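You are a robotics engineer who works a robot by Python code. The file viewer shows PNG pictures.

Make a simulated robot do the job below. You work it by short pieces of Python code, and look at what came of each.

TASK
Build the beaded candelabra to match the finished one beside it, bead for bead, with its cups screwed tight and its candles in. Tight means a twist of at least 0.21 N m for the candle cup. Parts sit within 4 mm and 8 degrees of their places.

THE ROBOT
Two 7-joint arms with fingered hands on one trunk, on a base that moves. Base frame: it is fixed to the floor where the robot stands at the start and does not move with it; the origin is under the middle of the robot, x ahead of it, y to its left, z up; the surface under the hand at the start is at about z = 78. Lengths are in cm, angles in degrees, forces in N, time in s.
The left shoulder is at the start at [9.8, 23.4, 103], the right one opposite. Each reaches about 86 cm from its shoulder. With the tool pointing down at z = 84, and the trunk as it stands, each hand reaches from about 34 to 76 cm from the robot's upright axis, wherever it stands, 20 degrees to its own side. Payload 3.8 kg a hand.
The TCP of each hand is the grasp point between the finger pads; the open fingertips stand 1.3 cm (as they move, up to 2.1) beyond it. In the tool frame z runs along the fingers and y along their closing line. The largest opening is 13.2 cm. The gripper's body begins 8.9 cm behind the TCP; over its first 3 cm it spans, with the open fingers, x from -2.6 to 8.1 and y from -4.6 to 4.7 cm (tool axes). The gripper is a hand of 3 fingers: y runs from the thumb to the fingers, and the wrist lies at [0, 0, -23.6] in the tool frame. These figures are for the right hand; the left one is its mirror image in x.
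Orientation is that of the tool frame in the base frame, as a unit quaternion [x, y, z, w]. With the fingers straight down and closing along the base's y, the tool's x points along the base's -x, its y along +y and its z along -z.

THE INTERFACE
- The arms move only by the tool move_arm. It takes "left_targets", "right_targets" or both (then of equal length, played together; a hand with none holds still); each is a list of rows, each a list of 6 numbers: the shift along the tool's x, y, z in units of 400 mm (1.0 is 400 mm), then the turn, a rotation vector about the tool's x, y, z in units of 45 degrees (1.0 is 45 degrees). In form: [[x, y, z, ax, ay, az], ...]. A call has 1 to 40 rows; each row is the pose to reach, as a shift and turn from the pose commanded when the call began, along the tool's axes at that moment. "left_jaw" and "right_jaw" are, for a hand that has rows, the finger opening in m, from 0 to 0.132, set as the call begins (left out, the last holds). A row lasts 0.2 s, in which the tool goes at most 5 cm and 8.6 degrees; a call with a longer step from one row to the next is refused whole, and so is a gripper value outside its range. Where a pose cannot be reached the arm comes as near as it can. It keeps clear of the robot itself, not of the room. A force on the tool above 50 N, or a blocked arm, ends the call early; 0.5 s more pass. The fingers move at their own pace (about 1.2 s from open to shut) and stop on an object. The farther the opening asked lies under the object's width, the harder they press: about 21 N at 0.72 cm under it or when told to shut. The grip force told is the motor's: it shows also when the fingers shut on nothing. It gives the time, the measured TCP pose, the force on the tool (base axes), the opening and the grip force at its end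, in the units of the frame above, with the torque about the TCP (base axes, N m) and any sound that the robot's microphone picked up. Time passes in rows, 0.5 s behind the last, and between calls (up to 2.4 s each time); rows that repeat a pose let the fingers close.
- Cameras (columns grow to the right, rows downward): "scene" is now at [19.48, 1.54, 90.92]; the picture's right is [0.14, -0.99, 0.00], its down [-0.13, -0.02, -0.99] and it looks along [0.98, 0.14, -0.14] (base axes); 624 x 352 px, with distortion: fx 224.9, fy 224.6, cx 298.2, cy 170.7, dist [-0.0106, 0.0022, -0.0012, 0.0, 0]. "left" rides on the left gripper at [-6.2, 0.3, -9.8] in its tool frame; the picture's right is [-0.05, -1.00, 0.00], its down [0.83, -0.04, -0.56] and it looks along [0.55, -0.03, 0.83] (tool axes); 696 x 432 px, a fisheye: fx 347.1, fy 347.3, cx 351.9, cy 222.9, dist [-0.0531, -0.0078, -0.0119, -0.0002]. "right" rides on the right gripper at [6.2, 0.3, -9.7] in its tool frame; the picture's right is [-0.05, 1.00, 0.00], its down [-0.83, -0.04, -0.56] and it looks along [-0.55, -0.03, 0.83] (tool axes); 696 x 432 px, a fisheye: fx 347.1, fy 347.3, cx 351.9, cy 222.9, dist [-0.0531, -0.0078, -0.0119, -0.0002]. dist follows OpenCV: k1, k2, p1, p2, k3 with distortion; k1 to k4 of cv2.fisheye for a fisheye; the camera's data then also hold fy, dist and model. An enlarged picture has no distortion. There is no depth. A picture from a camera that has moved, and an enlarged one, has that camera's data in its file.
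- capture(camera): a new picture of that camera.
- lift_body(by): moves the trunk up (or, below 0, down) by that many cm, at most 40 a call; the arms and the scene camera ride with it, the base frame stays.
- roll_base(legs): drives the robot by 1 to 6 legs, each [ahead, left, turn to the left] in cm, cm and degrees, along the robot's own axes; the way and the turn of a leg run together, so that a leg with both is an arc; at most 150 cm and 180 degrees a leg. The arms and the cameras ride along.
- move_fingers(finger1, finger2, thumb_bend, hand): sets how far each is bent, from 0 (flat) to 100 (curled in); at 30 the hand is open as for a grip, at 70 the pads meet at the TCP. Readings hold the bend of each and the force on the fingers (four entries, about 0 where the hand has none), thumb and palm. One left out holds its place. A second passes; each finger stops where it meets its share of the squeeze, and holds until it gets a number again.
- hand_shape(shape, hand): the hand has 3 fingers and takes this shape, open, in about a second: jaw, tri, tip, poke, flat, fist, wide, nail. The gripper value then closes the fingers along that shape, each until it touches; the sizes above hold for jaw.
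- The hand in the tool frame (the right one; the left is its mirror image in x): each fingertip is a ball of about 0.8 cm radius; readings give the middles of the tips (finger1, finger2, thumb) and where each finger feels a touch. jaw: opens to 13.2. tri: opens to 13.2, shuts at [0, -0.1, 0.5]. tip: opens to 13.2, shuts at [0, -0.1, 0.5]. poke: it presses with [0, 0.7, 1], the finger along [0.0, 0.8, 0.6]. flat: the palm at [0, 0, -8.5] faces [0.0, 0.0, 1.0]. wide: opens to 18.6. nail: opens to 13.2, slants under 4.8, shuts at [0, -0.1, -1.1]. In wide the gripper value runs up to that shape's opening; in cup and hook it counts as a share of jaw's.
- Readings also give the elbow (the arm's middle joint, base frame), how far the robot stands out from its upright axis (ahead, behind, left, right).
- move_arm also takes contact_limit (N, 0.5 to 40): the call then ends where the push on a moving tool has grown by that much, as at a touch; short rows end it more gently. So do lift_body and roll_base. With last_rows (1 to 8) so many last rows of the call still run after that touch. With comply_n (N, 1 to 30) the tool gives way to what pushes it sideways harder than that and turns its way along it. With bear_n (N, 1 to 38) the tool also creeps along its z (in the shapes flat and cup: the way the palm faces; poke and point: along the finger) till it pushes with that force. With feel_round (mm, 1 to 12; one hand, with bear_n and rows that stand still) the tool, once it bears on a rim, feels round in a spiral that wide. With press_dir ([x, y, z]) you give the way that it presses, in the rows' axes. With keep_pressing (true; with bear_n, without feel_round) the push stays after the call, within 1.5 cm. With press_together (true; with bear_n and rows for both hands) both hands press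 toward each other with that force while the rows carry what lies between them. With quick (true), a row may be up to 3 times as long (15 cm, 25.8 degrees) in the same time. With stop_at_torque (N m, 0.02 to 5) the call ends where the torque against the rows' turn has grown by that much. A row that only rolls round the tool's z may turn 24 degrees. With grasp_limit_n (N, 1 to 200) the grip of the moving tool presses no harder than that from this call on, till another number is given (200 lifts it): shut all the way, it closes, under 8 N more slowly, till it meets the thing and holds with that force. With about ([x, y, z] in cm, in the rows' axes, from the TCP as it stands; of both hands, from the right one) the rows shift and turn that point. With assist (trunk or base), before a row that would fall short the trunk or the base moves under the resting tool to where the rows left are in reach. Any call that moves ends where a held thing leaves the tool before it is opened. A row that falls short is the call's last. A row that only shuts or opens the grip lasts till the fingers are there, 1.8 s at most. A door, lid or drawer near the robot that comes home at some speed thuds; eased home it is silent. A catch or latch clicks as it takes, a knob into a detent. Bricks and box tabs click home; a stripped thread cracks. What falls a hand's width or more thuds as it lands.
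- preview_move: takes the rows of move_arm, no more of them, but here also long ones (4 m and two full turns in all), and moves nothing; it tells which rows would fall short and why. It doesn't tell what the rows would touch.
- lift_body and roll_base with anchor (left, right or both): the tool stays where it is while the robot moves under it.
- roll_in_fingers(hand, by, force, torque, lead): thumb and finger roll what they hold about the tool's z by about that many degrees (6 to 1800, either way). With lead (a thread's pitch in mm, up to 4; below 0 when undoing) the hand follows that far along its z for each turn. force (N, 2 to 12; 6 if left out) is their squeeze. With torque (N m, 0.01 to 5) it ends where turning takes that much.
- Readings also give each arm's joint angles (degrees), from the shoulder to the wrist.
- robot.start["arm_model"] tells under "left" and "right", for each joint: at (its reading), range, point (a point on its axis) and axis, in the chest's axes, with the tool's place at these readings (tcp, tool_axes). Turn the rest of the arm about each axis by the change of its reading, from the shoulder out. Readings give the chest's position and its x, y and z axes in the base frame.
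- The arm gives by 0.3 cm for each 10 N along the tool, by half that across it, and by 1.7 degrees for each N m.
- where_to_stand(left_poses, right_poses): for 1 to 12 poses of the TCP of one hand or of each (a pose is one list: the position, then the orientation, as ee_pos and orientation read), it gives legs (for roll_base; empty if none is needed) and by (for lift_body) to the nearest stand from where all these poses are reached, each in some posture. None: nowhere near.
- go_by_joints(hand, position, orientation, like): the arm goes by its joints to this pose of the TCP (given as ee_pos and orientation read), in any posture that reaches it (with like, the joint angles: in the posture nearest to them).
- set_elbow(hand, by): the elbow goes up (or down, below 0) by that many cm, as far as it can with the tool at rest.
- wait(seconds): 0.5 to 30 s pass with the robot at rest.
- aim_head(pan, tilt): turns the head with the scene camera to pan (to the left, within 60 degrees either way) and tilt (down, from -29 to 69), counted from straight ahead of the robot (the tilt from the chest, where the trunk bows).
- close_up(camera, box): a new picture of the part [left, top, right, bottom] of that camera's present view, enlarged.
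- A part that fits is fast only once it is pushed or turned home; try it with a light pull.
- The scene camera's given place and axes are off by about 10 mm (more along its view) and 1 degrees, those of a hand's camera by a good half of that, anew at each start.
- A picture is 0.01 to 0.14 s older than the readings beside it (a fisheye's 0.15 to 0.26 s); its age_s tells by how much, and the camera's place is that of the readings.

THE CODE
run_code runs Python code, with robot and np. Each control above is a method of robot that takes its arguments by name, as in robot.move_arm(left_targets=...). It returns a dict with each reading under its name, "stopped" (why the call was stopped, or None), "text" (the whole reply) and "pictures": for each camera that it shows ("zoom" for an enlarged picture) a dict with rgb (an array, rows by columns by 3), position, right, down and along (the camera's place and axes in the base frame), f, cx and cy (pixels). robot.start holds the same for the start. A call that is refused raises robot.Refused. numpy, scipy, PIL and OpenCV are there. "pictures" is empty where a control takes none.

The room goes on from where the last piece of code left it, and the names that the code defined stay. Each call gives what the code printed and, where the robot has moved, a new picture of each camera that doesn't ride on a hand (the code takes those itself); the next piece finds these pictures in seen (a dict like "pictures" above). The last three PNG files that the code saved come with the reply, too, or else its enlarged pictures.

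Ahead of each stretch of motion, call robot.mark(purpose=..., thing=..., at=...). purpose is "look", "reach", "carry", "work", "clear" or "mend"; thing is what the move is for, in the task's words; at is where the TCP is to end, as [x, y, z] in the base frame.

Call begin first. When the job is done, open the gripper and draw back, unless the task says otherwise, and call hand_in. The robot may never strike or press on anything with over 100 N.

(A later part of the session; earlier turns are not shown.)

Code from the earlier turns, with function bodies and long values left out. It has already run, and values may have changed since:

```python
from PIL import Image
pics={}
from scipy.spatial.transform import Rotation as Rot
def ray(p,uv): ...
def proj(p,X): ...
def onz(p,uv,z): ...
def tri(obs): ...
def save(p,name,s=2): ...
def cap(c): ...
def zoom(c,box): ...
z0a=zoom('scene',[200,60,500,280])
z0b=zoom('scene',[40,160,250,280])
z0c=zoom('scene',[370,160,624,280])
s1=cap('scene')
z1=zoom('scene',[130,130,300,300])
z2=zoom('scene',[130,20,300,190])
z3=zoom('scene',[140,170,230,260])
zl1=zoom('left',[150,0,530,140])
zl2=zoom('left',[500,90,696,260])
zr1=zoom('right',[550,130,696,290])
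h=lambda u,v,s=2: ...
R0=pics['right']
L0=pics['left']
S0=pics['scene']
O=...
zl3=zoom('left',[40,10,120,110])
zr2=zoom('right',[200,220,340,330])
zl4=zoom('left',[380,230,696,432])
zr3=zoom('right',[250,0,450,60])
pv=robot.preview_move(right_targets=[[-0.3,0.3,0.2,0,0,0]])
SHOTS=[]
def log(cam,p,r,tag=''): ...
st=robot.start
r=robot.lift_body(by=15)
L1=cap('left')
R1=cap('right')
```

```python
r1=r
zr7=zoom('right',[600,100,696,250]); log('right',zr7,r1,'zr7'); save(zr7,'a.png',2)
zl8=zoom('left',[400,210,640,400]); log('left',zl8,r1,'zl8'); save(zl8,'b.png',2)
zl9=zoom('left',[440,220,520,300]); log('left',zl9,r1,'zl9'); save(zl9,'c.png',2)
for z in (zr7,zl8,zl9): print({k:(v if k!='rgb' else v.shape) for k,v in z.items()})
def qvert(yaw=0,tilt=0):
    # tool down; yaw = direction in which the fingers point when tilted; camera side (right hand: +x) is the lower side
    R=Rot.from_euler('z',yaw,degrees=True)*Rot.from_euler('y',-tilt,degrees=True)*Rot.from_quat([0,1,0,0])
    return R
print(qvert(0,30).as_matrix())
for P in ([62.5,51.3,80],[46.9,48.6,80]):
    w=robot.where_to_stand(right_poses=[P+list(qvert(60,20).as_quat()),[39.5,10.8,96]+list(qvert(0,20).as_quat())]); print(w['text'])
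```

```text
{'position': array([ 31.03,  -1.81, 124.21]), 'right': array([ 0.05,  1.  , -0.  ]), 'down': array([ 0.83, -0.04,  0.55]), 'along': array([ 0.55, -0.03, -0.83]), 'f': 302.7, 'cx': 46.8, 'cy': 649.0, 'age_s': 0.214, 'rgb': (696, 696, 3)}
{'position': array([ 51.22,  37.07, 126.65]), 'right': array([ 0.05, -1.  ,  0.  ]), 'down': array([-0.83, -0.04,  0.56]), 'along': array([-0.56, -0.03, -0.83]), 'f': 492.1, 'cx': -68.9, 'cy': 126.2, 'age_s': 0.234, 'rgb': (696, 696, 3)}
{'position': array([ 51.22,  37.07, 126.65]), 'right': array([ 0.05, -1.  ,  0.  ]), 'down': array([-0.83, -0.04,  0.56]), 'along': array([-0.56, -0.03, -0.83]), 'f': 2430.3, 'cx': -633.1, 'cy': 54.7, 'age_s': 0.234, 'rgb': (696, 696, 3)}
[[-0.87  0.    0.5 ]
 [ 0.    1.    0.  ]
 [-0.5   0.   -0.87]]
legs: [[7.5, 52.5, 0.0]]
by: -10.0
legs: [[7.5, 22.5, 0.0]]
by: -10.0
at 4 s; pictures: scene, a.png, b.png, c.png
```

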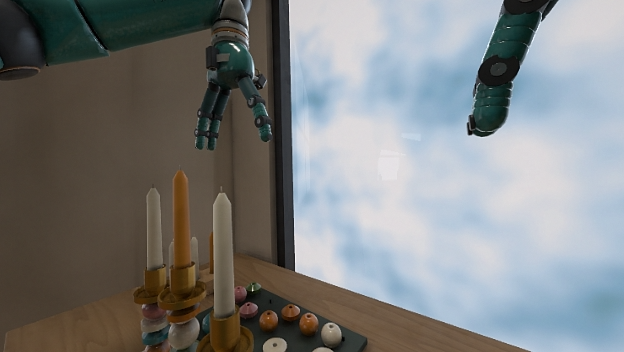

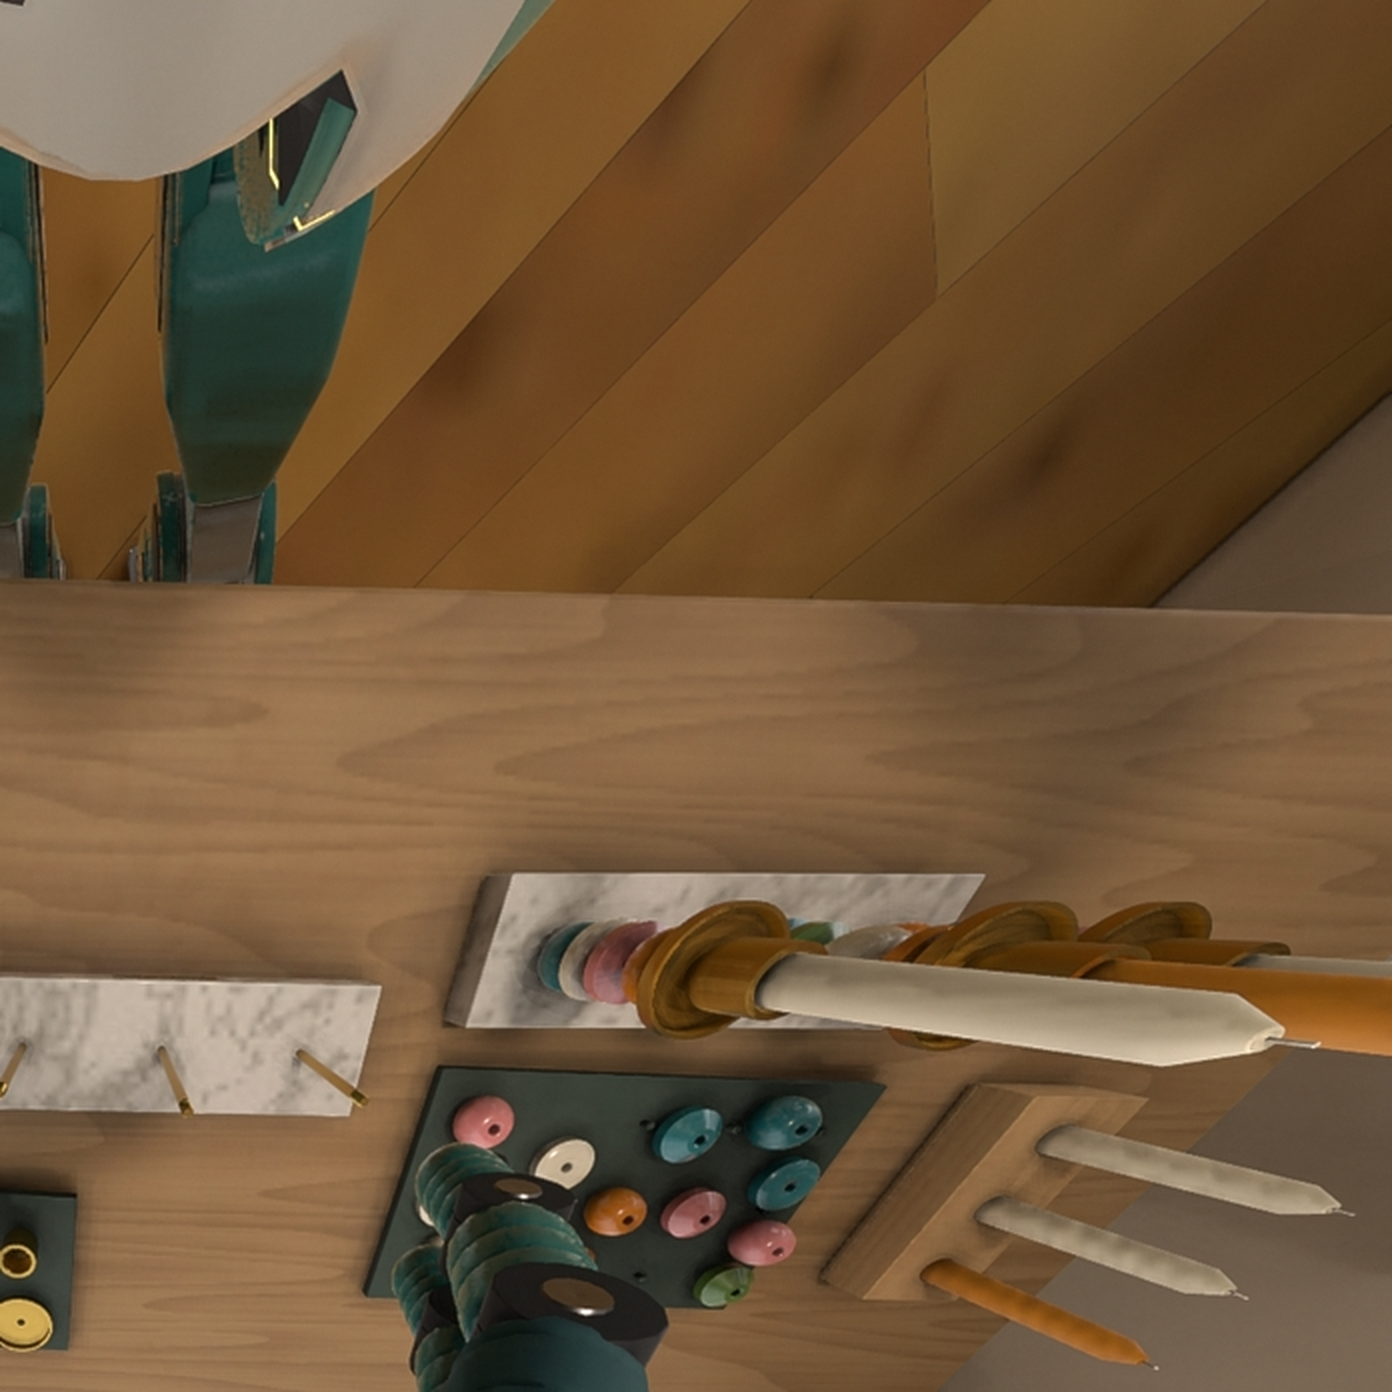

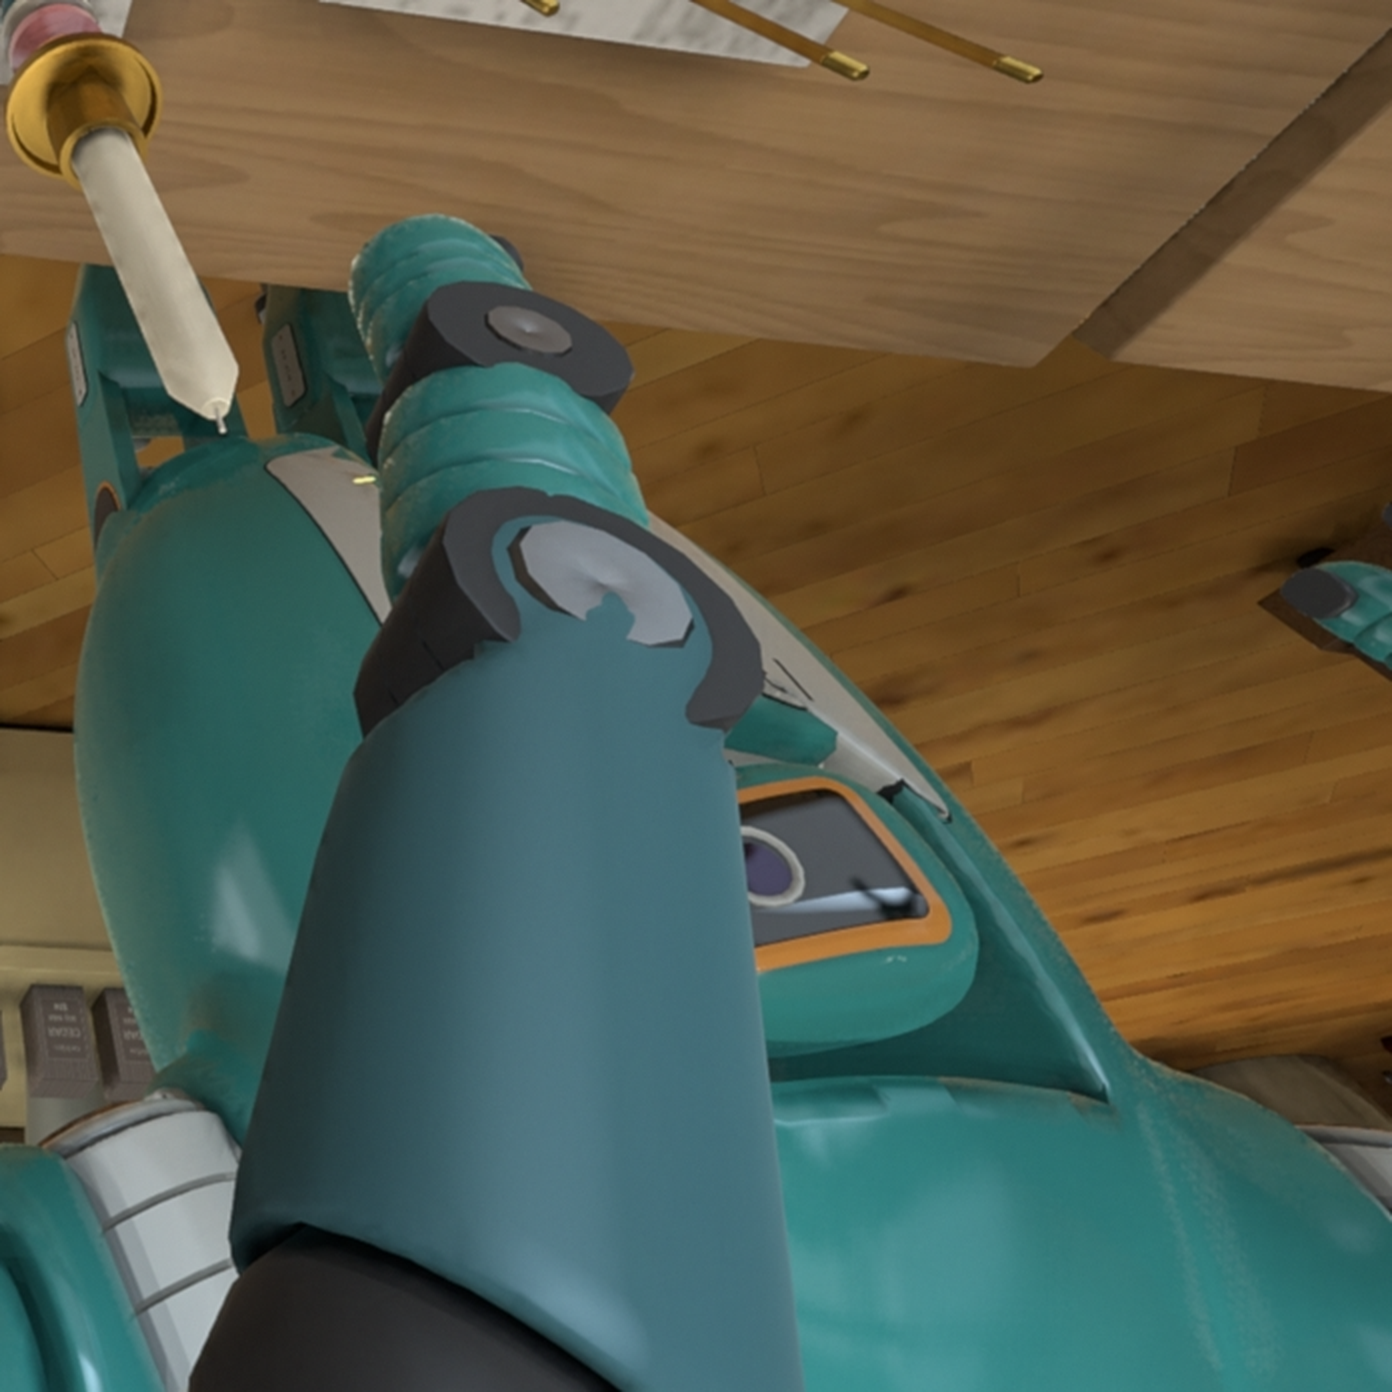

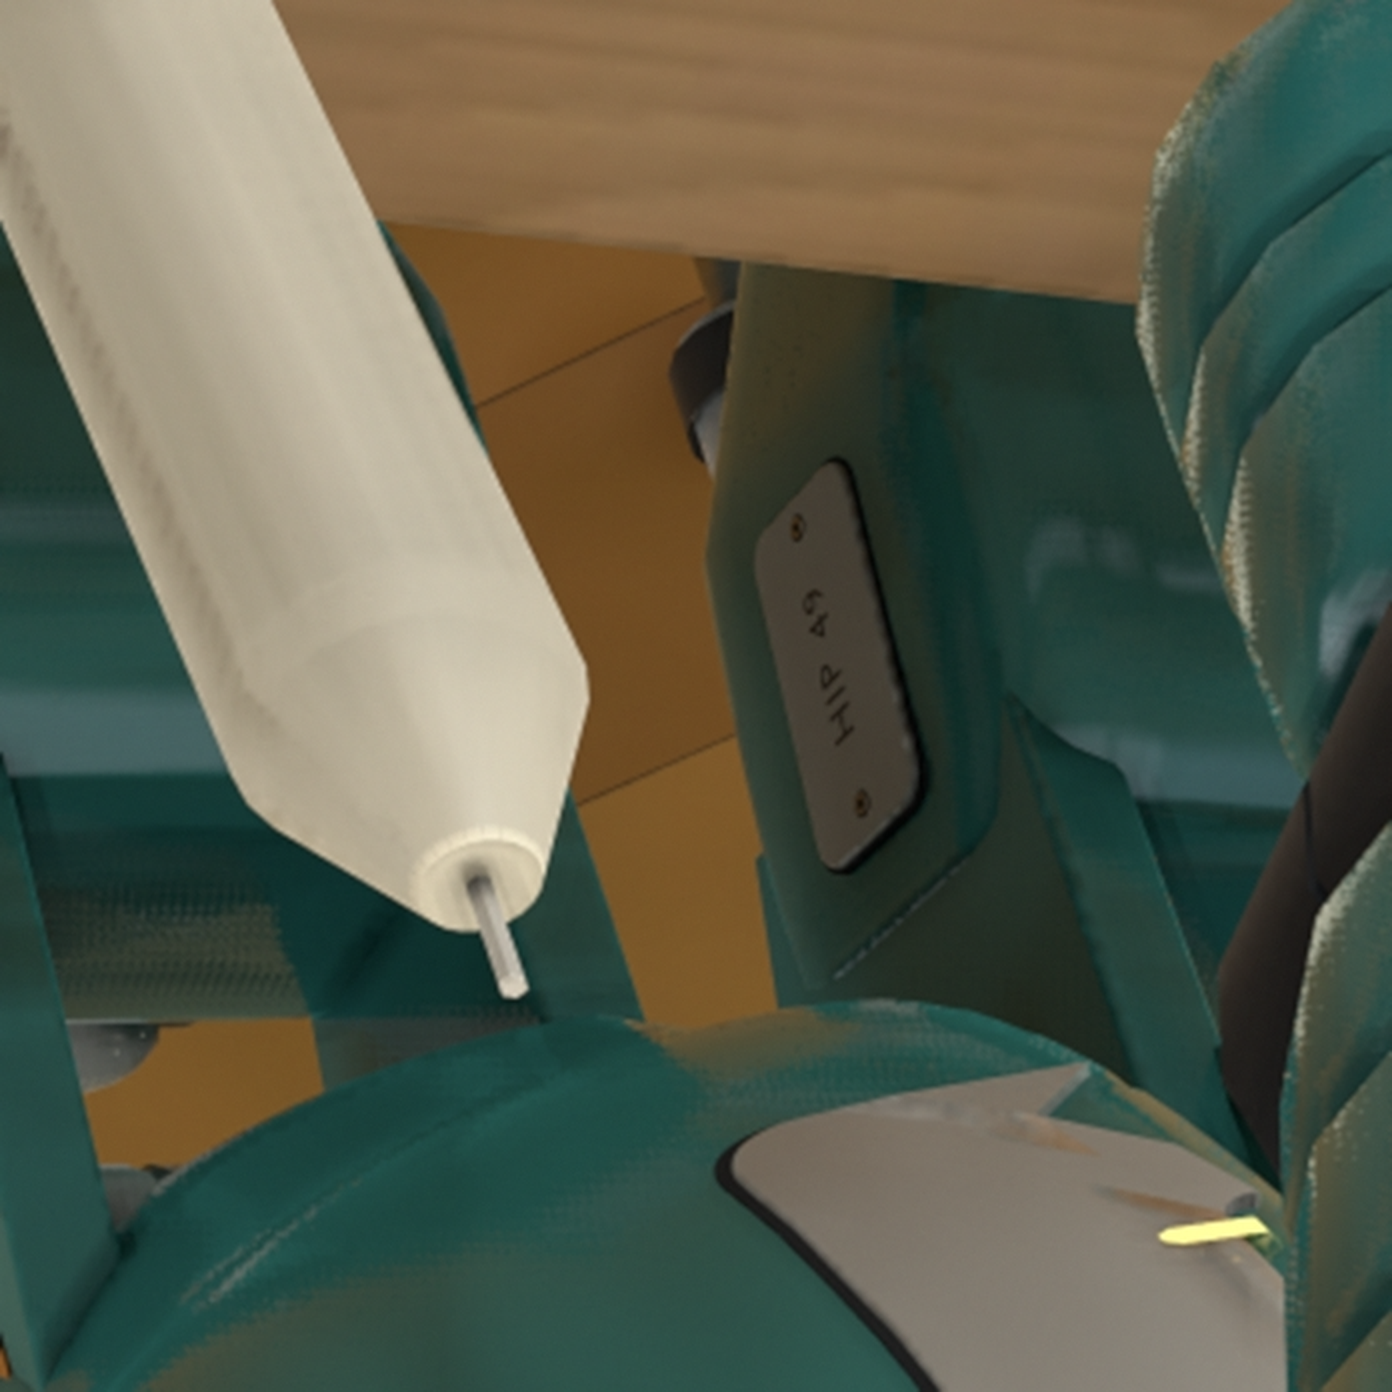

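```python
for z in (78,85,90,95): print(z,onz(zr7,[h(130,180),h(270,248),h(230,500),h(330,370)],z).tolist())
print(tri([(zr7,h(270,248)),(zl8,h(835,745))]))
print('model tips',tri([(zr7,h(1320,1044)),(L1,h(942,562)),(z2,h(700,25))]),tri([(L1,h(669,602)),(z2,h(531,66))]),tri([(L1,h(395,513)),(z2,h(417,222))]))
print('candle tips',tri([(zr7,h(1354,1213)),(L1,h(180,143))]),tri([(zr7,h(1247,1297)),(L1,h(185,57))]))
AM=robot.start['arm_model']
def rodr(ax,ang):
    # ax (3,), ang (N,)
    K=np.array([[0,-ax[2],ax[1]],[ax[2],0,-ax[0]],[-ax[1],ax[0],0]])
    return np.eye(3)+np.sin(ang)[:,None,None]*K+(1-np.cos(ang))[:,None,None]*(K@K)
def fk(hand,Q):
    m=AM[hand];Q=np.atleast_2d(Q);N=len(Q)
    R=np.tile(np.eye(3),(N,1,1));t=np.zeros((N,3));P=[];A=[]
    for i in range(7):
        p=np.array(m['point'][i]);a=np.array(m['axis'][i]);a=a/np.linalg.norm(a)
        P.append(R@p+t);A.append(R@a)
        Ri=rodr(a,np.radians(Q[:,i]-m['at'][i]))
        t=t+np.einsum('nij,nj->ni',R,p-Ri@p);R=R@Ri
    return R@np.array(m['tcp'])+t,R@np.array(m['tool_axes']).T,np.stack(P,1),np.stack(A,1)
def chest(r): return np.array(r['chest position']),np.array(r['chest axes']).T
c,C=chest(r1)
for hd in('left','right'):
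    p,R,P,A=fk(hd,r1[hd+'_joint angles']); print(hd,c+C@p[0],r1[hd+'_ee_pos'],(C@R[0]).round(2).tolist()); print(c+P[0]@C.T)
```

```text
78 [[6.607839867892871, 0.8722176469689167, 78.0], [8.485305591327133, 6.789956075587591, 78.0], [15.291690378715298, 5.582524647552585, 78.0], [11.73874415259537, 9.841346850640539, 78.0]]
85 [[10.307366397318322, 0.4659089793908504, 85.0], [11.900429176280824, 5.487214406487546, 85.0], [17.675766711738298, 4.462687544482511, 85.0], [14.66102917600659, 8.076373296118058, 85.0]]
90 [[12.949885346907923, 0.1756885025493755, 90.0], [14.33980316553346, 4.556684642844655, 90.0], [19.378678378183302, 3.66280389943246, 90.0], [16.74837562130032, 6.815677900030574, 90.0]]
95 [[15.592404296497529, -0.11453197429210005, 95.0], [16.779177154786098, 3.626154879201764, 95.0], [21.081590044628303, 2.862920254382407, 95.0], [18.835722066594045, 5.554982503943087, 95.0]]
(array([ 21.67,   1.96, 107.85]), [array([ 32. , -91.8]), array([ 10.6, -17.5])])
model tips (array([ 35.07,  27.19, 109.22]), [array([25.8, -7.8]), array([ 4.6, -2.7]), array([1.1, 6.7])]) (array([ 35.8 ,  37.31, 112.25]), [array([ 0. , -0.2]), array([-0.2, -0.2])]) (array([ 36.37,  47.09, 109.4 ]), [array([ 0.2, -1.9]), array([-1.3, -1.5])])
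candle tips (array([49.57, 69.18, 92.79]), [array([ 5.5, -1.5]), array([ 1.1, -2.2])]) (array([55.47, 68.97, 92.62]), [array([ 2.3, -0.7]), array([ 0.6, -1.2])])
left [ 44.59  36.75 116.96] [44.6, 36.67, 116.94] [[-1.0, -0.0, -0.01], [0.0, 1.0, -0.0], [0.01, -0.0, -1.0]]
[[  0.94  17.42 117.46]
 [  3.29  23.68 119.18]
 [  7.96  31.88 121.29]
 [ 21.04  49.46 127.45]
 [ 29.56  47.14 132.07]
 [ 44.73  36.81 140.6 ]
 [ 44.7   36.8  135.09]]
right [ 37.2   -2.22 114.49] [37.19, -2.33, 114.49] [[-1.0, 0.0, -0.0], [0.0, 1.0, -0.0], [0.0, -0.0, -1.0]]
[[  0.94 -17.36 117.47]
 [  3.29 -23.52 119.5 ]
 [ 12.53 -26.02 120.94]
 [ 34.58 -29.2  125.57]
 [ 37.39 -20.75 130.04]
 [ 37.27  -2.2  138.13]
 [ 37.25  -2.2  132.63]]
at 4 s; pictures: none, as the robot has not moved
```

```python
rr=robot.capture(camera='right'); print(rr['text'])
za=zoom('scene',[170,0,290,160]); save(za,'a.png',2)
zb=zoom('left',[560,330,696,432]); save(zb,'b.png',2)
print({k:(v if k!='rgb' else v.shape) for k,v in zb.items()})
print({k:(v if k!='rgb' else v.shape) for k,v in za.items()})
print(onz(L1,[h(725,752),h(835,752)],0),onz(L1,[h(725,752)],30))
print(onz(zr7,[h(1150,605),h(1390,390)],0))
```

```text
taken
{'position': array([ 51.22,  37.07, 126.65]), 'right': array([ 0.05, -1.  ,  0.  ]), 'down': array([-0.83, -0.04,  0.56]), 'along': array([-0.56, -0.03, -0.83]), 'f': 394.6, 'cx': -150.4, 'cy': -150.4, 'age_s': 0.234, 'rgb': (696, 696, 3)}
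{'position': array([ 19.6 ,   5.95, 110.65]), 'right': array([ 0.56, -0.83, -0.  ]), 'down': array([ 0.,  0., -1.]), 'along': array([0.83, 0.56, 0.  ]), 'f': 489.3, 'cx': 461.1, 'cy': 373.3, 'age_s': 0.047, 'rgb': (350, 624, 3)}
[[-163.71   18.33    0.  ]
 [-164.76  -21.64    0.  ]] [[-112.8    22.77   30.  ]]
[[  4.96 146.94  -0.  ]
 [-12.42 159.96  -0.  ]]
at 4 s; pictures: a.png, b.png
```

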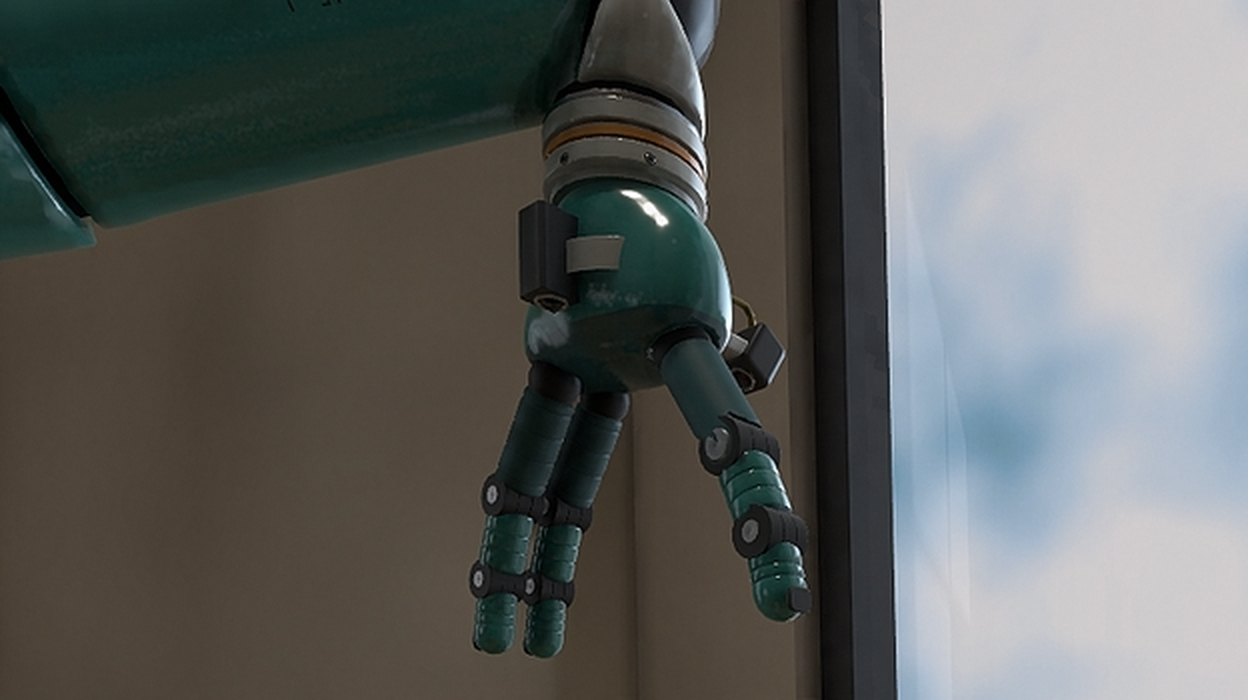

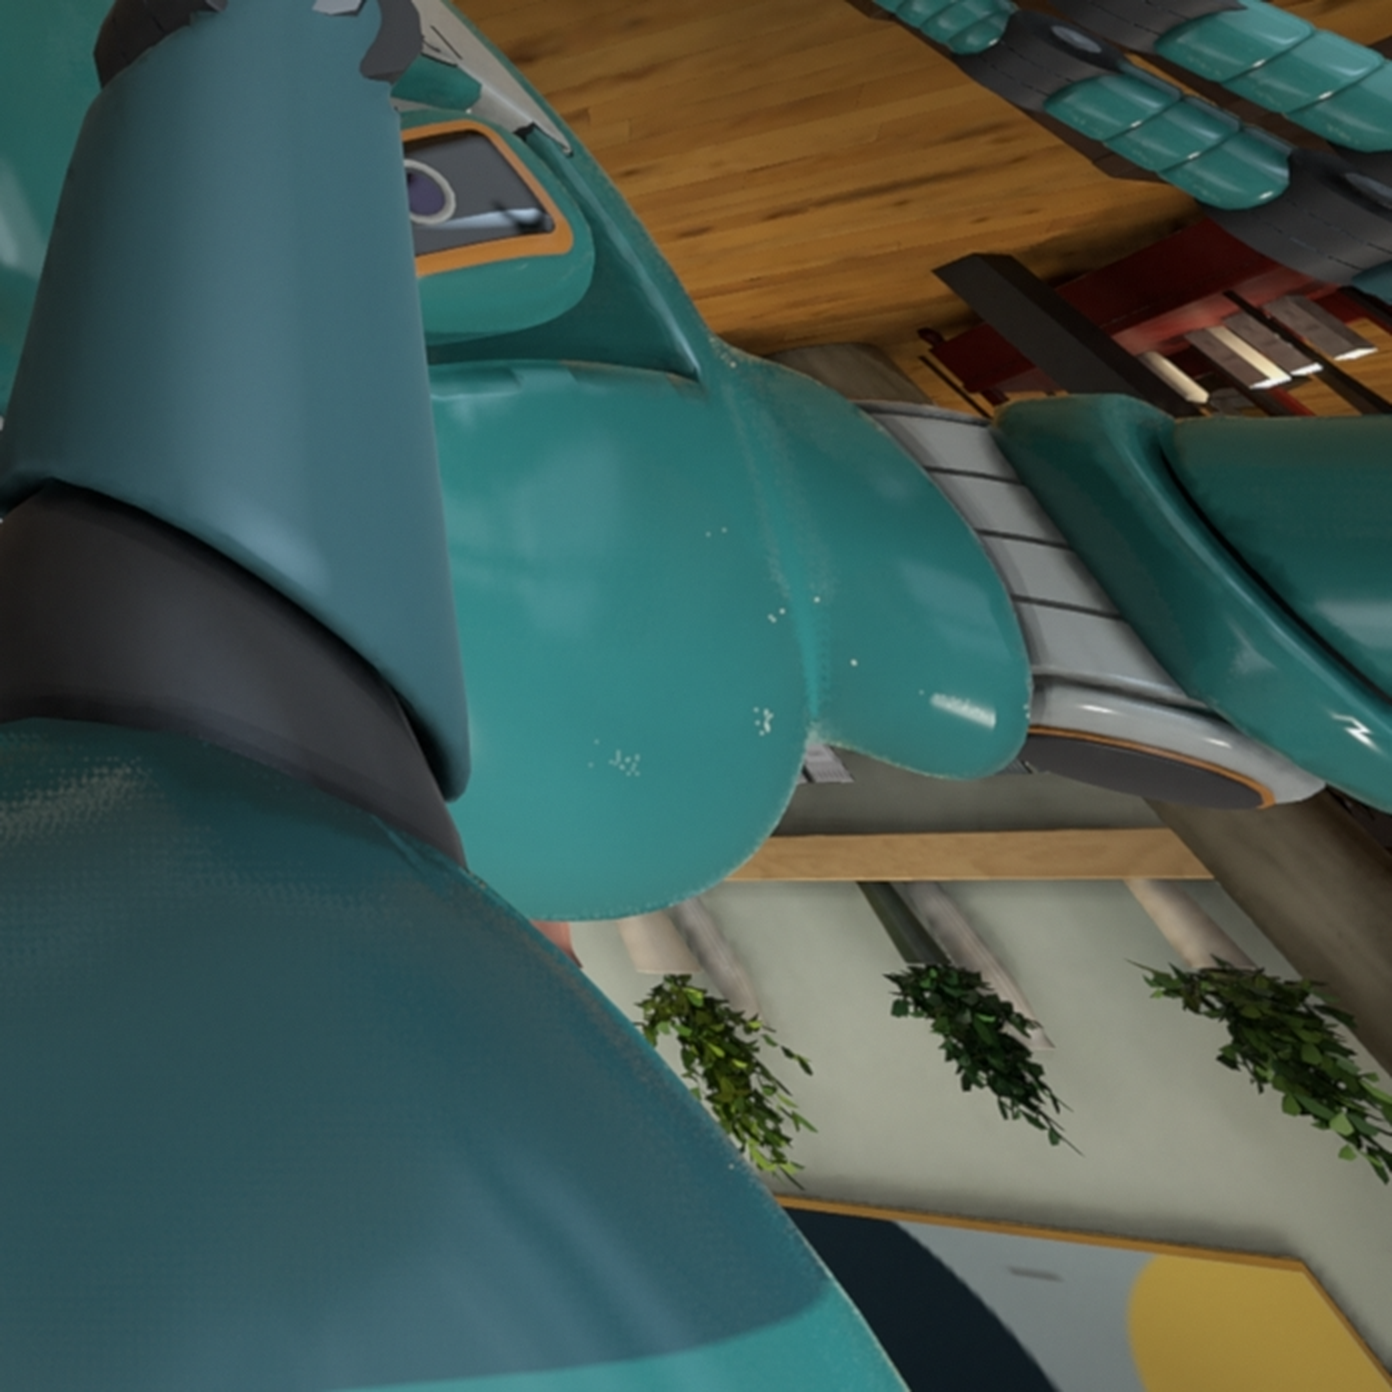

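```python
def ony(p,uv,y):
    d=ray(p,uv); t=(y-p['position'][1])/d[:,1]; return p['position']+d*t[:,None]
print(ony(za,[h(550,305),h(540,210),h(775,610),h(760,360),h(625,140)],36.7)-np.array(r1['left_ee_pos']))
print(ony(za,[h(775,598)],29.2)-np.array(r1['left_ee_pos']),ony(za,[h(493,636),h(545,640)],44.1)-np.array(r1['left_ee_pos']))
def mosaic(ps,name,s=1,cols=2):
    ims=[Image.fromarray(p['rgb'] if isinstance(p,dict) else p) for p in ps]
    w=max(i.width for i in ims);hh=max(i.height for i in ims);rows=(len(ims)+cols-1)//cols
    M=Image.new('RGB',(w*cols,hh*rows))
    for k,i in enumerate(ims): M.paste(i,((k%cols)*w,(k//cols)*hh))
    if s!=1: M=M.resize((int(M.width*s),int(M.height*s)),Image.LANCZOS)
    M.save(name)
save(z6,'a.png',2.5);save(z5,'b.png',2.5);save(zr5,'c.png',2)
for z in (z4,z5,z6,z7,z8,zr5): print(z['f'],z['cx'],z['cy'])
```

```text
[[-3.64  0.03  9.55]
 [-4.04  0.03 12.77]
 [ 8.03  0.03 -0.01]
 [ 7.07  0.03 11.08]
 [-0.35  0.03 17.14]]
[[-0.02 -7.47 -1.13]] [[-1.23  7.43 -1.58]
 [ 1.25  7.43 -1.53]]
503.8 105.3 46.3
329.9 137.4 89.4
651.5 481.3 1.9
680.0 625.3 62.5
918.2 847.9 23.1
2393.0 877.6 924.7
at 4 s; pictures: a.png, b.png, c.png
```

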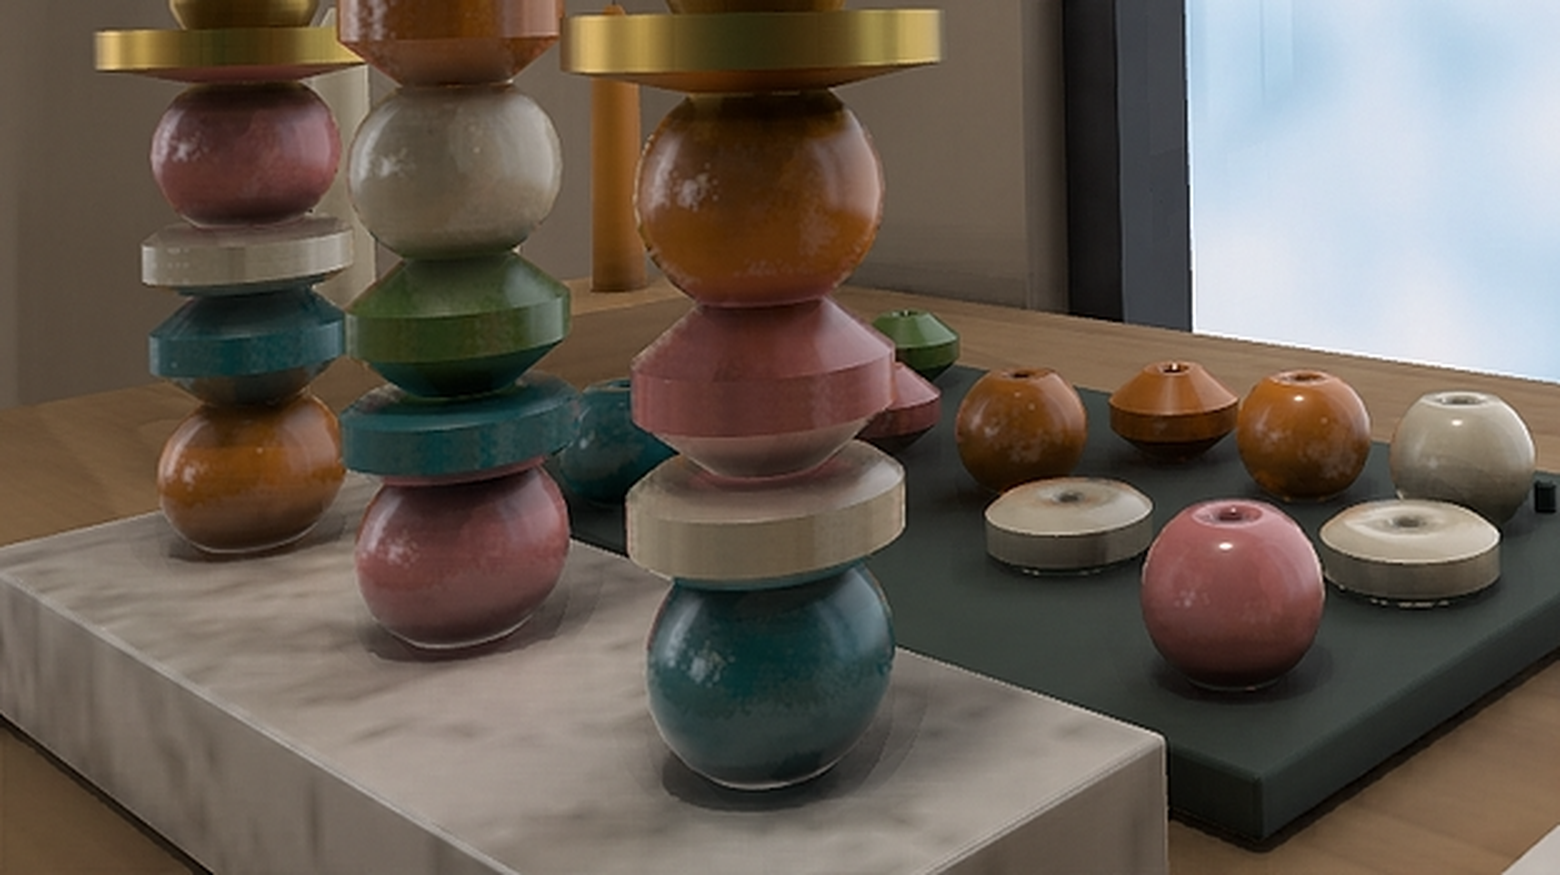

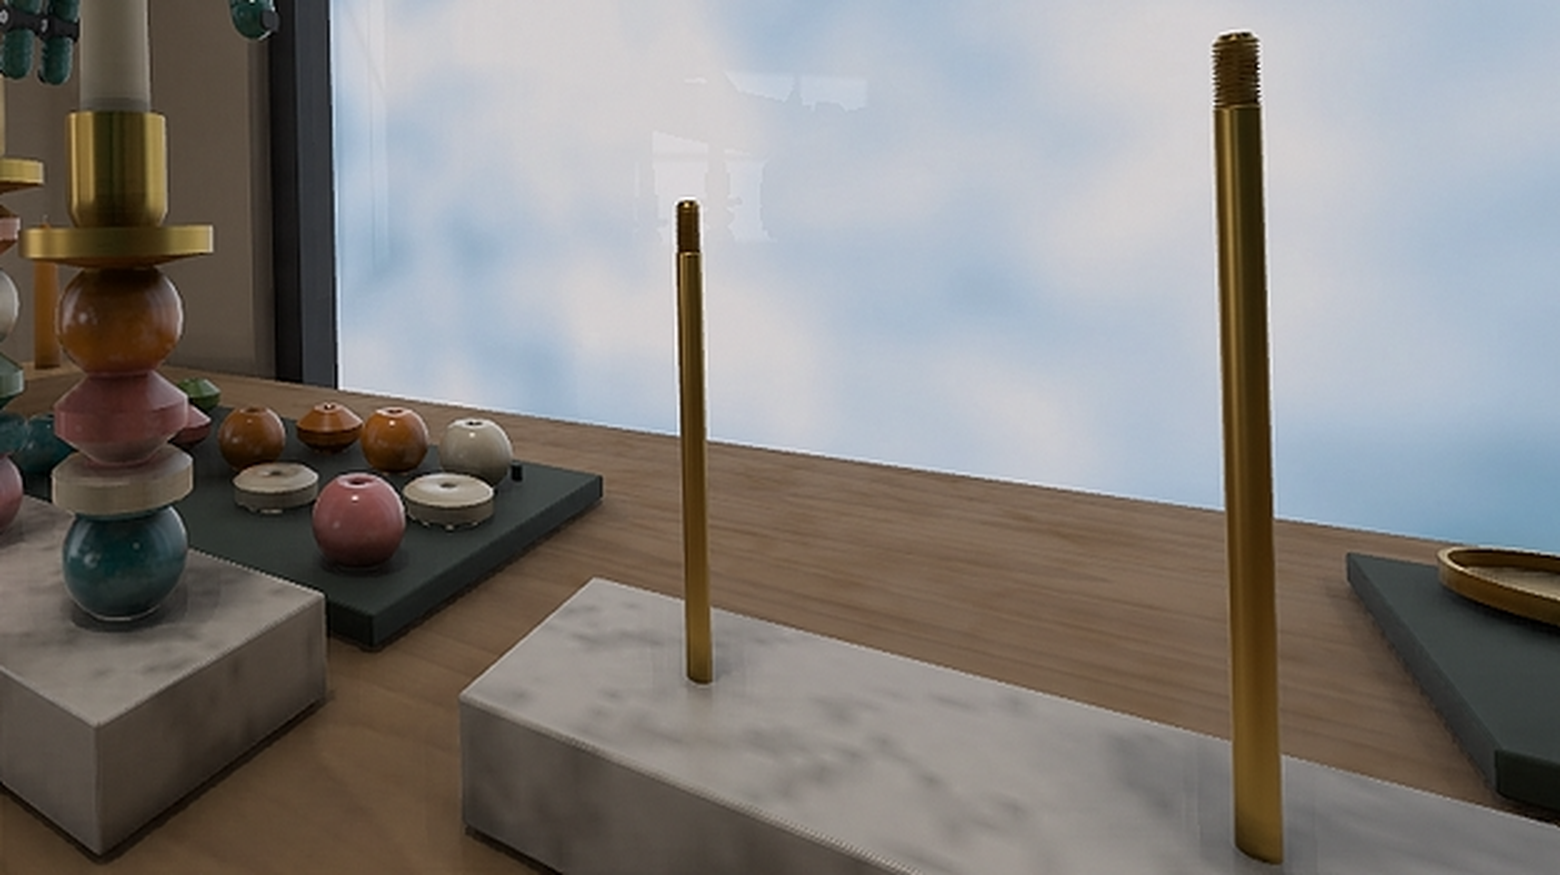

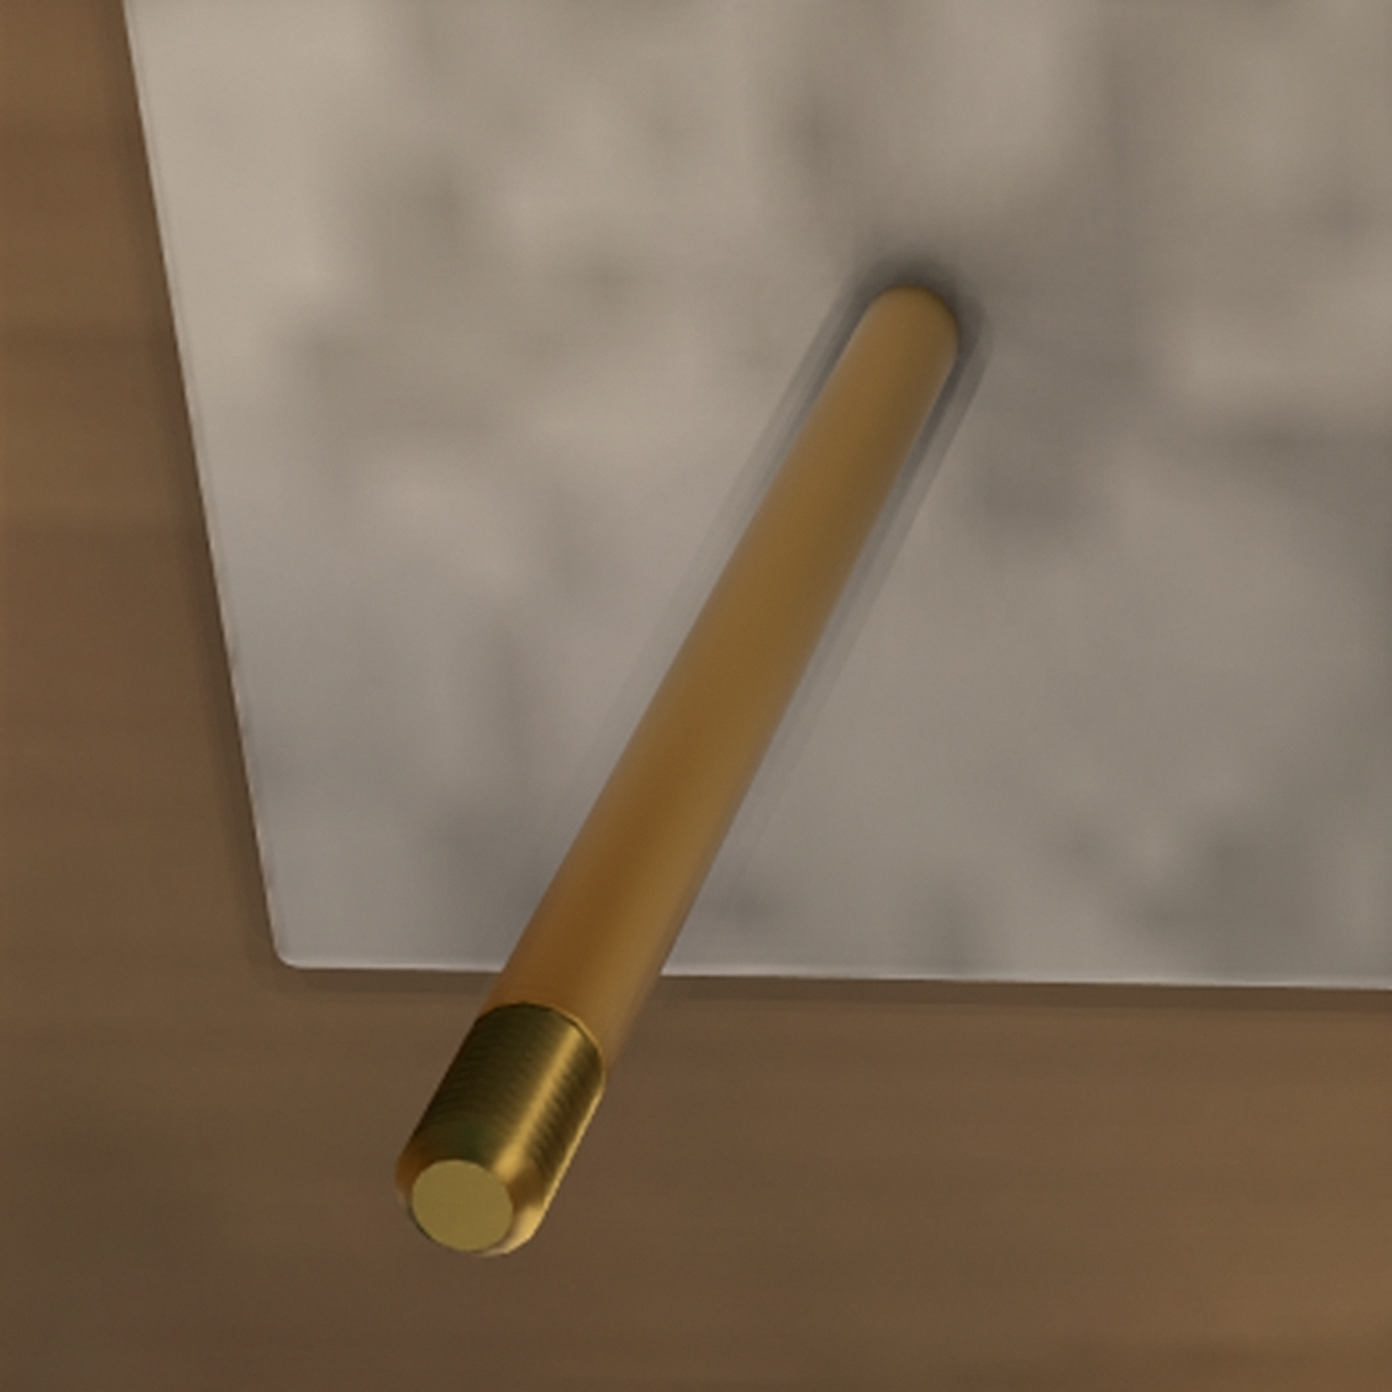

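```python
def ik(hand,q0,Pt,Rt,ez=None,up=None,iters=60):
    # batch, chest frame. ez: wanted elbow height along 'up' (chest frame) or None
    m=AM[hand];lo,hi=np.array(m['range']).T
    Q=np.array(q0,float).copy()
    for it in range(iters):
        p,R,P,A=fk(hand,Q)
        e=np.c_[Pt-p,20*Rot.from_matrix(Rt@R.transpose(0,2,1)).as_rotvec()]
        J=np.concatenate([np.cross(A,p[:,None]-P),20*A],2).transpose(0,2,1)
        if ez is not None:
            Je=np.cross(A,P[:,3:4]-P)@up; Je[:,3:]=0
            w=0.3 if it<iters-10 else 0.0
            J=np.concatenate([J,w*Je[:,None]],1); e=np.c_[e,w*(ez-P[:,3]@up)]
        for _ in range(2):
            dq=np.einsum('nji,nj->ni',J,np.linalg.solve(J@J.transpose(0,2,1)+0.5*np.eye(J.shape[1]),e[...,None])[...,0])
            blk=((Q>=hi-1e-6)&(dq>0))|((Q<=lo+1e-6)&(dq<0))
            if not blk.any(): break
            J=J*(~blk)[:,None,:]
        dq=np.degrees(dq); dq/=np.maximum(1,np.abs(dq).max(1,keepdims=True)/15)
        Q=np.clip(Q+dq,lo,hi)
    p,R,P,A=fk(hand,Q)
    err=np.linalg.norm(np.c_[Pt-p,20*Rot.from_matrix(Rt@R.transpose(0,2,1)).as_rotvec()],axis=1)
    return Q,err,P
MODEL=[(35.1,27.5,109.5),(35.8,37.3,112.5),(36.4,47.1,109.5)]
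def obst_model():
    O=[]
    for x,y,z in MODEL:
        for zz in np.arange(82,z-0.5,1.0): O.append((x,y,zz,3.1 if abs(zz-(z-17.5))<1.6 else (2.2 if zz<z-13 else 1.0)))
        O.append((x,y,z-0.5,0.6))
    return np.array(O)
OM=obst_model()
def segd(a,b,O):
    ab=b-a; t=np.clip(np.einsum('nmk,nk->nm',O[None,:,:3]-a[:,None],ab)/(ab*ab).sum(1)[:,None],0,1)
    return (np.linalg.norm(a[:,None]+t[...,None]*ab[:,None]-O[None,:,:3],axis=2)-O[None,:,3]).min(1)
def armclear(Pw,O):
    return np.minimum(segd(Pw[:,1],Pw[:,3],O)-6.5,segd(Pw[:,3],Pw[:,5],O)-5.5)
def stand(cx,cy,hd):
    Z=Rot.from_euler('z',hd,degrees=True).as_matrix(); c,C=chest(r1)
    return np.array([cx,cy,0])+Z@c,Z@C
picks=dict(pinkA=(57.6,52.6,80.7,25,30),tdisc=(52.5,52.3,80.4,65,15),gbic=(62.5,51.3,80.5,55,25),tball=(46.9,48.6,80.7,85,30),tbic=(47.5,42,80.5,85,20),pbic=(54.4,45.6,80.5,65,15),pinkB=(45.8,25.2,80.7,40,15))
places={f'{n}{t}_{int(z)}':(x,y,z,145,t) for n,(x,y,zt) in dict(L=(39.5,10.8,92.8),M=(38.8,1.5,95.8),R=(38.1,-7.6,92.8)).items() for t in (15,30) for z in (zt+3,84)}
allp={**picks,**places}
Pw=np.array([v[:3] for v in allp.values()]);Rw=np.array([qvert(v[3],v[4]).as_matrix() for v in allp.values()])
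def evalstand(cx,cy,hd,ezw):
    c,C=stand(cx,cy,hd); up=C[2]
    N=len(Pw); q0=np.tile([80,45,-50,80,100,-80,0.],(N,1))
    Q,err,P=ik('right',q0,(Pw-c)@C,C.T@Rw,ez=np.full(N,ezw-c[2]),up=up)
    P=c+P@C.T
    return Q,err,P,armclear(P,OM)
for cx,cy,hd in [(5,16,40),(5,20,40),(7,18,30),(7,22,30),(7,20,35),(5,14,50),(8,24,20)]:
    c,C=stand(cx,cy,hd);print((cx,cy,hd),'shoulder',c+C@np.array(AM['right']['point'][1]))
    for ezw in (106,112,118):
        Q,err,P,cl=evalstand(cx,cy,hd,ezw); print(' ez',ezw,'maxerr',err.max().round(2),'j4',Q[:,3].min().round(),Q[:,3].max().round(),'cl',cl[:7].round(1),'j2',Q[:,1].min().round(),'j3',Q[:,2].min().round())
Q,err,P,cl=evalstand(6,18,38,113)
for n,q,e,p in zip(allp,Q,err,P): print(n,q.round(),e.round(2),p[3].round())
```

```text
(5, 16, 40) shoulder [ 22.34   0.12 120.23]
 ez 106 maxerr 5.03 j4 56.0 144.0 cl [ 3.8  6.3 10.   2.6  4.4  8.8  2.2] j2 20.0 j3 -69.0
 ez 112 maxerr 5.16 j4 56.0 144.0 cl [ 4.   7.  10.9  2.6  4.4  9.1  2.2] j2 23.0 j3 -90.0
 ez 118 maxerr 6.31 j4 56.0 144.0 cl [ 3.9  6.7 10.3  2.6  4.4  9.1  2.2] j2 19.0 j3 -119.0
(5, 20, 40) shoulder [ 22.34   4.12 120.23]
 ez 106 maxerr 7.28 j4 68.0 144.0 cl [ 4.   7.  10.6  2.6  4.4  9.   2.2] j2 28.0 j3 -68.0
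 ez 112 maxerr 7.39 j4 68.0 144.0 cl [ 4.   7.  11.2  2.6  4.4  9.1  2.2] j2 30.0 j3 -88.0
 ez 118 maxerr 7.44 j4 68.0 144.0 cl [ 4.   7.  11.   2.6  4.4  9.1  2.2] j2 28.0 j3 -111.0
(7, 18, 30) shoulder [ 21.32  -0.65 120.23]
 ez 106 maxerr 4.8 j4 49.0 144.0 cl [3.2 5.  8.5 2.6 4.4 8.7 2.2] j2 9.0 j3 -73.0
 ez 112 maxerr 4.86 j4 49.0 144.0 cl [4.  6.2 9.5 2.6 4.4 9.  2.2] j2 11.0 j3 -92.0
 ez 118 maxerr 4.56 j4 49.0 144.0 cl [3.1 5.8 8.6 2.6 4.4 9.1 2.2] j2 7.0 j3 -127.0
(7, 22, 30) shoulder [ 21.32   3.35 120.23]
 ez 106 maxerr 6.75 j4 63.0 144.0 cl [ 4.   6.7 10.   2.6  4.4  8.8  2.2] j2 18.0 j3 -73.0
 ez 112 maxerr 6.83 j4 63.0 144.0 cl [ 4.   7.  10.6  2.6  4.4  9.1  2.2] j2 20.0 j3 -91.0
 ez 118 maxerr 6.85 j4 63.0 144.0 cl [ 4.   7.  10.4  2.6  4.4  9.1  2.2] j2 17.0 j3 -113.0
(7, 20, 35) shoulder [ 22.89   2.67 120.23]
 ez 106 maxerr 8.33 j4 65.0 144.0 cl [ 4.   7.  11.   2.6  4.4  9.   2.2] j2 21.0 j3 -72.0
 ez 112 maxerr 6.41 j4 65.0 144.0 cl [ 4.   7.  11.6  2.6  4.4  9.1  2.2] j2 23.0 j3 -90.0
 ez 118 maxerr 6.43 j4 65.0 144.0 cl [ 4.   7.  11.3  2.6  4.4  9.1  2.2] j2 20.0 j3 -112.0
(5, 14, 50) shoulder [ 24.84   1.38 120.23]
 ez 106 maxerr 4.7 j4 66.0 144.0 cl [ 4.   7.  12.3  2.6  4.4  9.1  2.2] j2 31.0 j3 -65.0
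 ez 112 maxerr 5.22 j4 67.0 144.0 cl [ 4.   7.  12.8  2.6  4.4  9.1  2.2] j2 34.0 j3 -87.0
 ez 118 maxerr 9.62 j4 66.0 144.0 cl [ 4.   7.  12.5  2.6  4.4  9.1  2.2] j2 32.0 j3 -112.0
(8, 24, 20) shoulder [ 18.87   3.15 120.23]
 ez 106 maxerr 6.78 j4 55.0 140.0 cl [3.3 5.  8.  2.6 4.4 8.4 2.2] j2 8.0 j3 -76.0
 ez 112 maxerr 7.39 j4 55.0 140.0 cl [4.  6.2 8.8 2.6 4.4 8.9 2.2] j2 10.0 j3 -92.0
 ez 118 maxerr 7.23 j4 55.0 141.0 cl [3.6 6.  8.4 2.6 4.4 9.1 2.2] j2 7.0 j3 -119.0
pinkA [ 88.  24. -94.  67.  57. -62.  -0.] 0.0 [ 49.  20. 113.]
tdisc [ 87.  27. -88.  67.  79. -58. -55.] 0.0 [ 50.  18. 113.]
gbic [ 85.  32. -90.  62.  75. -47. -51.] 0.0 [ 51.  16. 113.]
tball [ 82.  42. -91.  96.  58. -42. -51.] 0.0 [ 54.  10. 113.]
tbic [ 79.  48. -86. 103.  66. -54. -58.] 0.0 [ 54.   7. 113.]
pbic [ 82.  39. -85.  82.  74. -59. -52.] 0.0 [ 53.  12. 113.]
pinkB [ 69.  64. -85. 132.  49. -73.  -2.] 0.0 [ 55.  -4. 113.]
L15_95 [  12.   92.   -0.  144.  106.  -80. -141.] 0.76 [ 46. -23. 119.]
L15_84 [  14.   84.  -28.  142.   79.  -70. -140.] 0.0 [ 46. -22. 113.]
L30_95 [  -3.   82.   13.  138.  112.  -83. -152.] 0.0 [ 42. -25. 113.]
L30_84 [   2.   84.  -18.  132.   98.  -63. -162.] 0.0 [ 43. -24. 113.]
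M15_98 [ -66.   87.   74.  144.  116.  -79. -163.] 1.18 [ 34. -30. 125.]
M15_84 [ -32.   77.   14.  143.   80.  -75. -161.] 0.0 [ 35. -30. 113.]
M30_98 [ -32.   73.   48.  138.  119.  -96. -165.] 0.0 [ 34. -30. 113.]
M30_84 [ -23.   54.   19.  133.   88.  -98. -172.] 1.19 [ 30. -28. 102.]
R15_95 [ -34.   54.   58.  144.  103. -115. -172.] 0.73 [ 26. -31. 106.]
R15_84 [ -66.   80.   34.  141.   81.  -61. -172.] 1.56 [ 30. -32. 122.]
R30_95 [ -33.   54.   54.  136.  111. -115. -172.] 1.9 [ 26. -31. 106.]
R30_84 [ -42.   67.   23.  134.   92.  -84. -172.] 5.74 [ 29. -32. 112.]
at 4 s; pictures: none, as the robot has not moved
```

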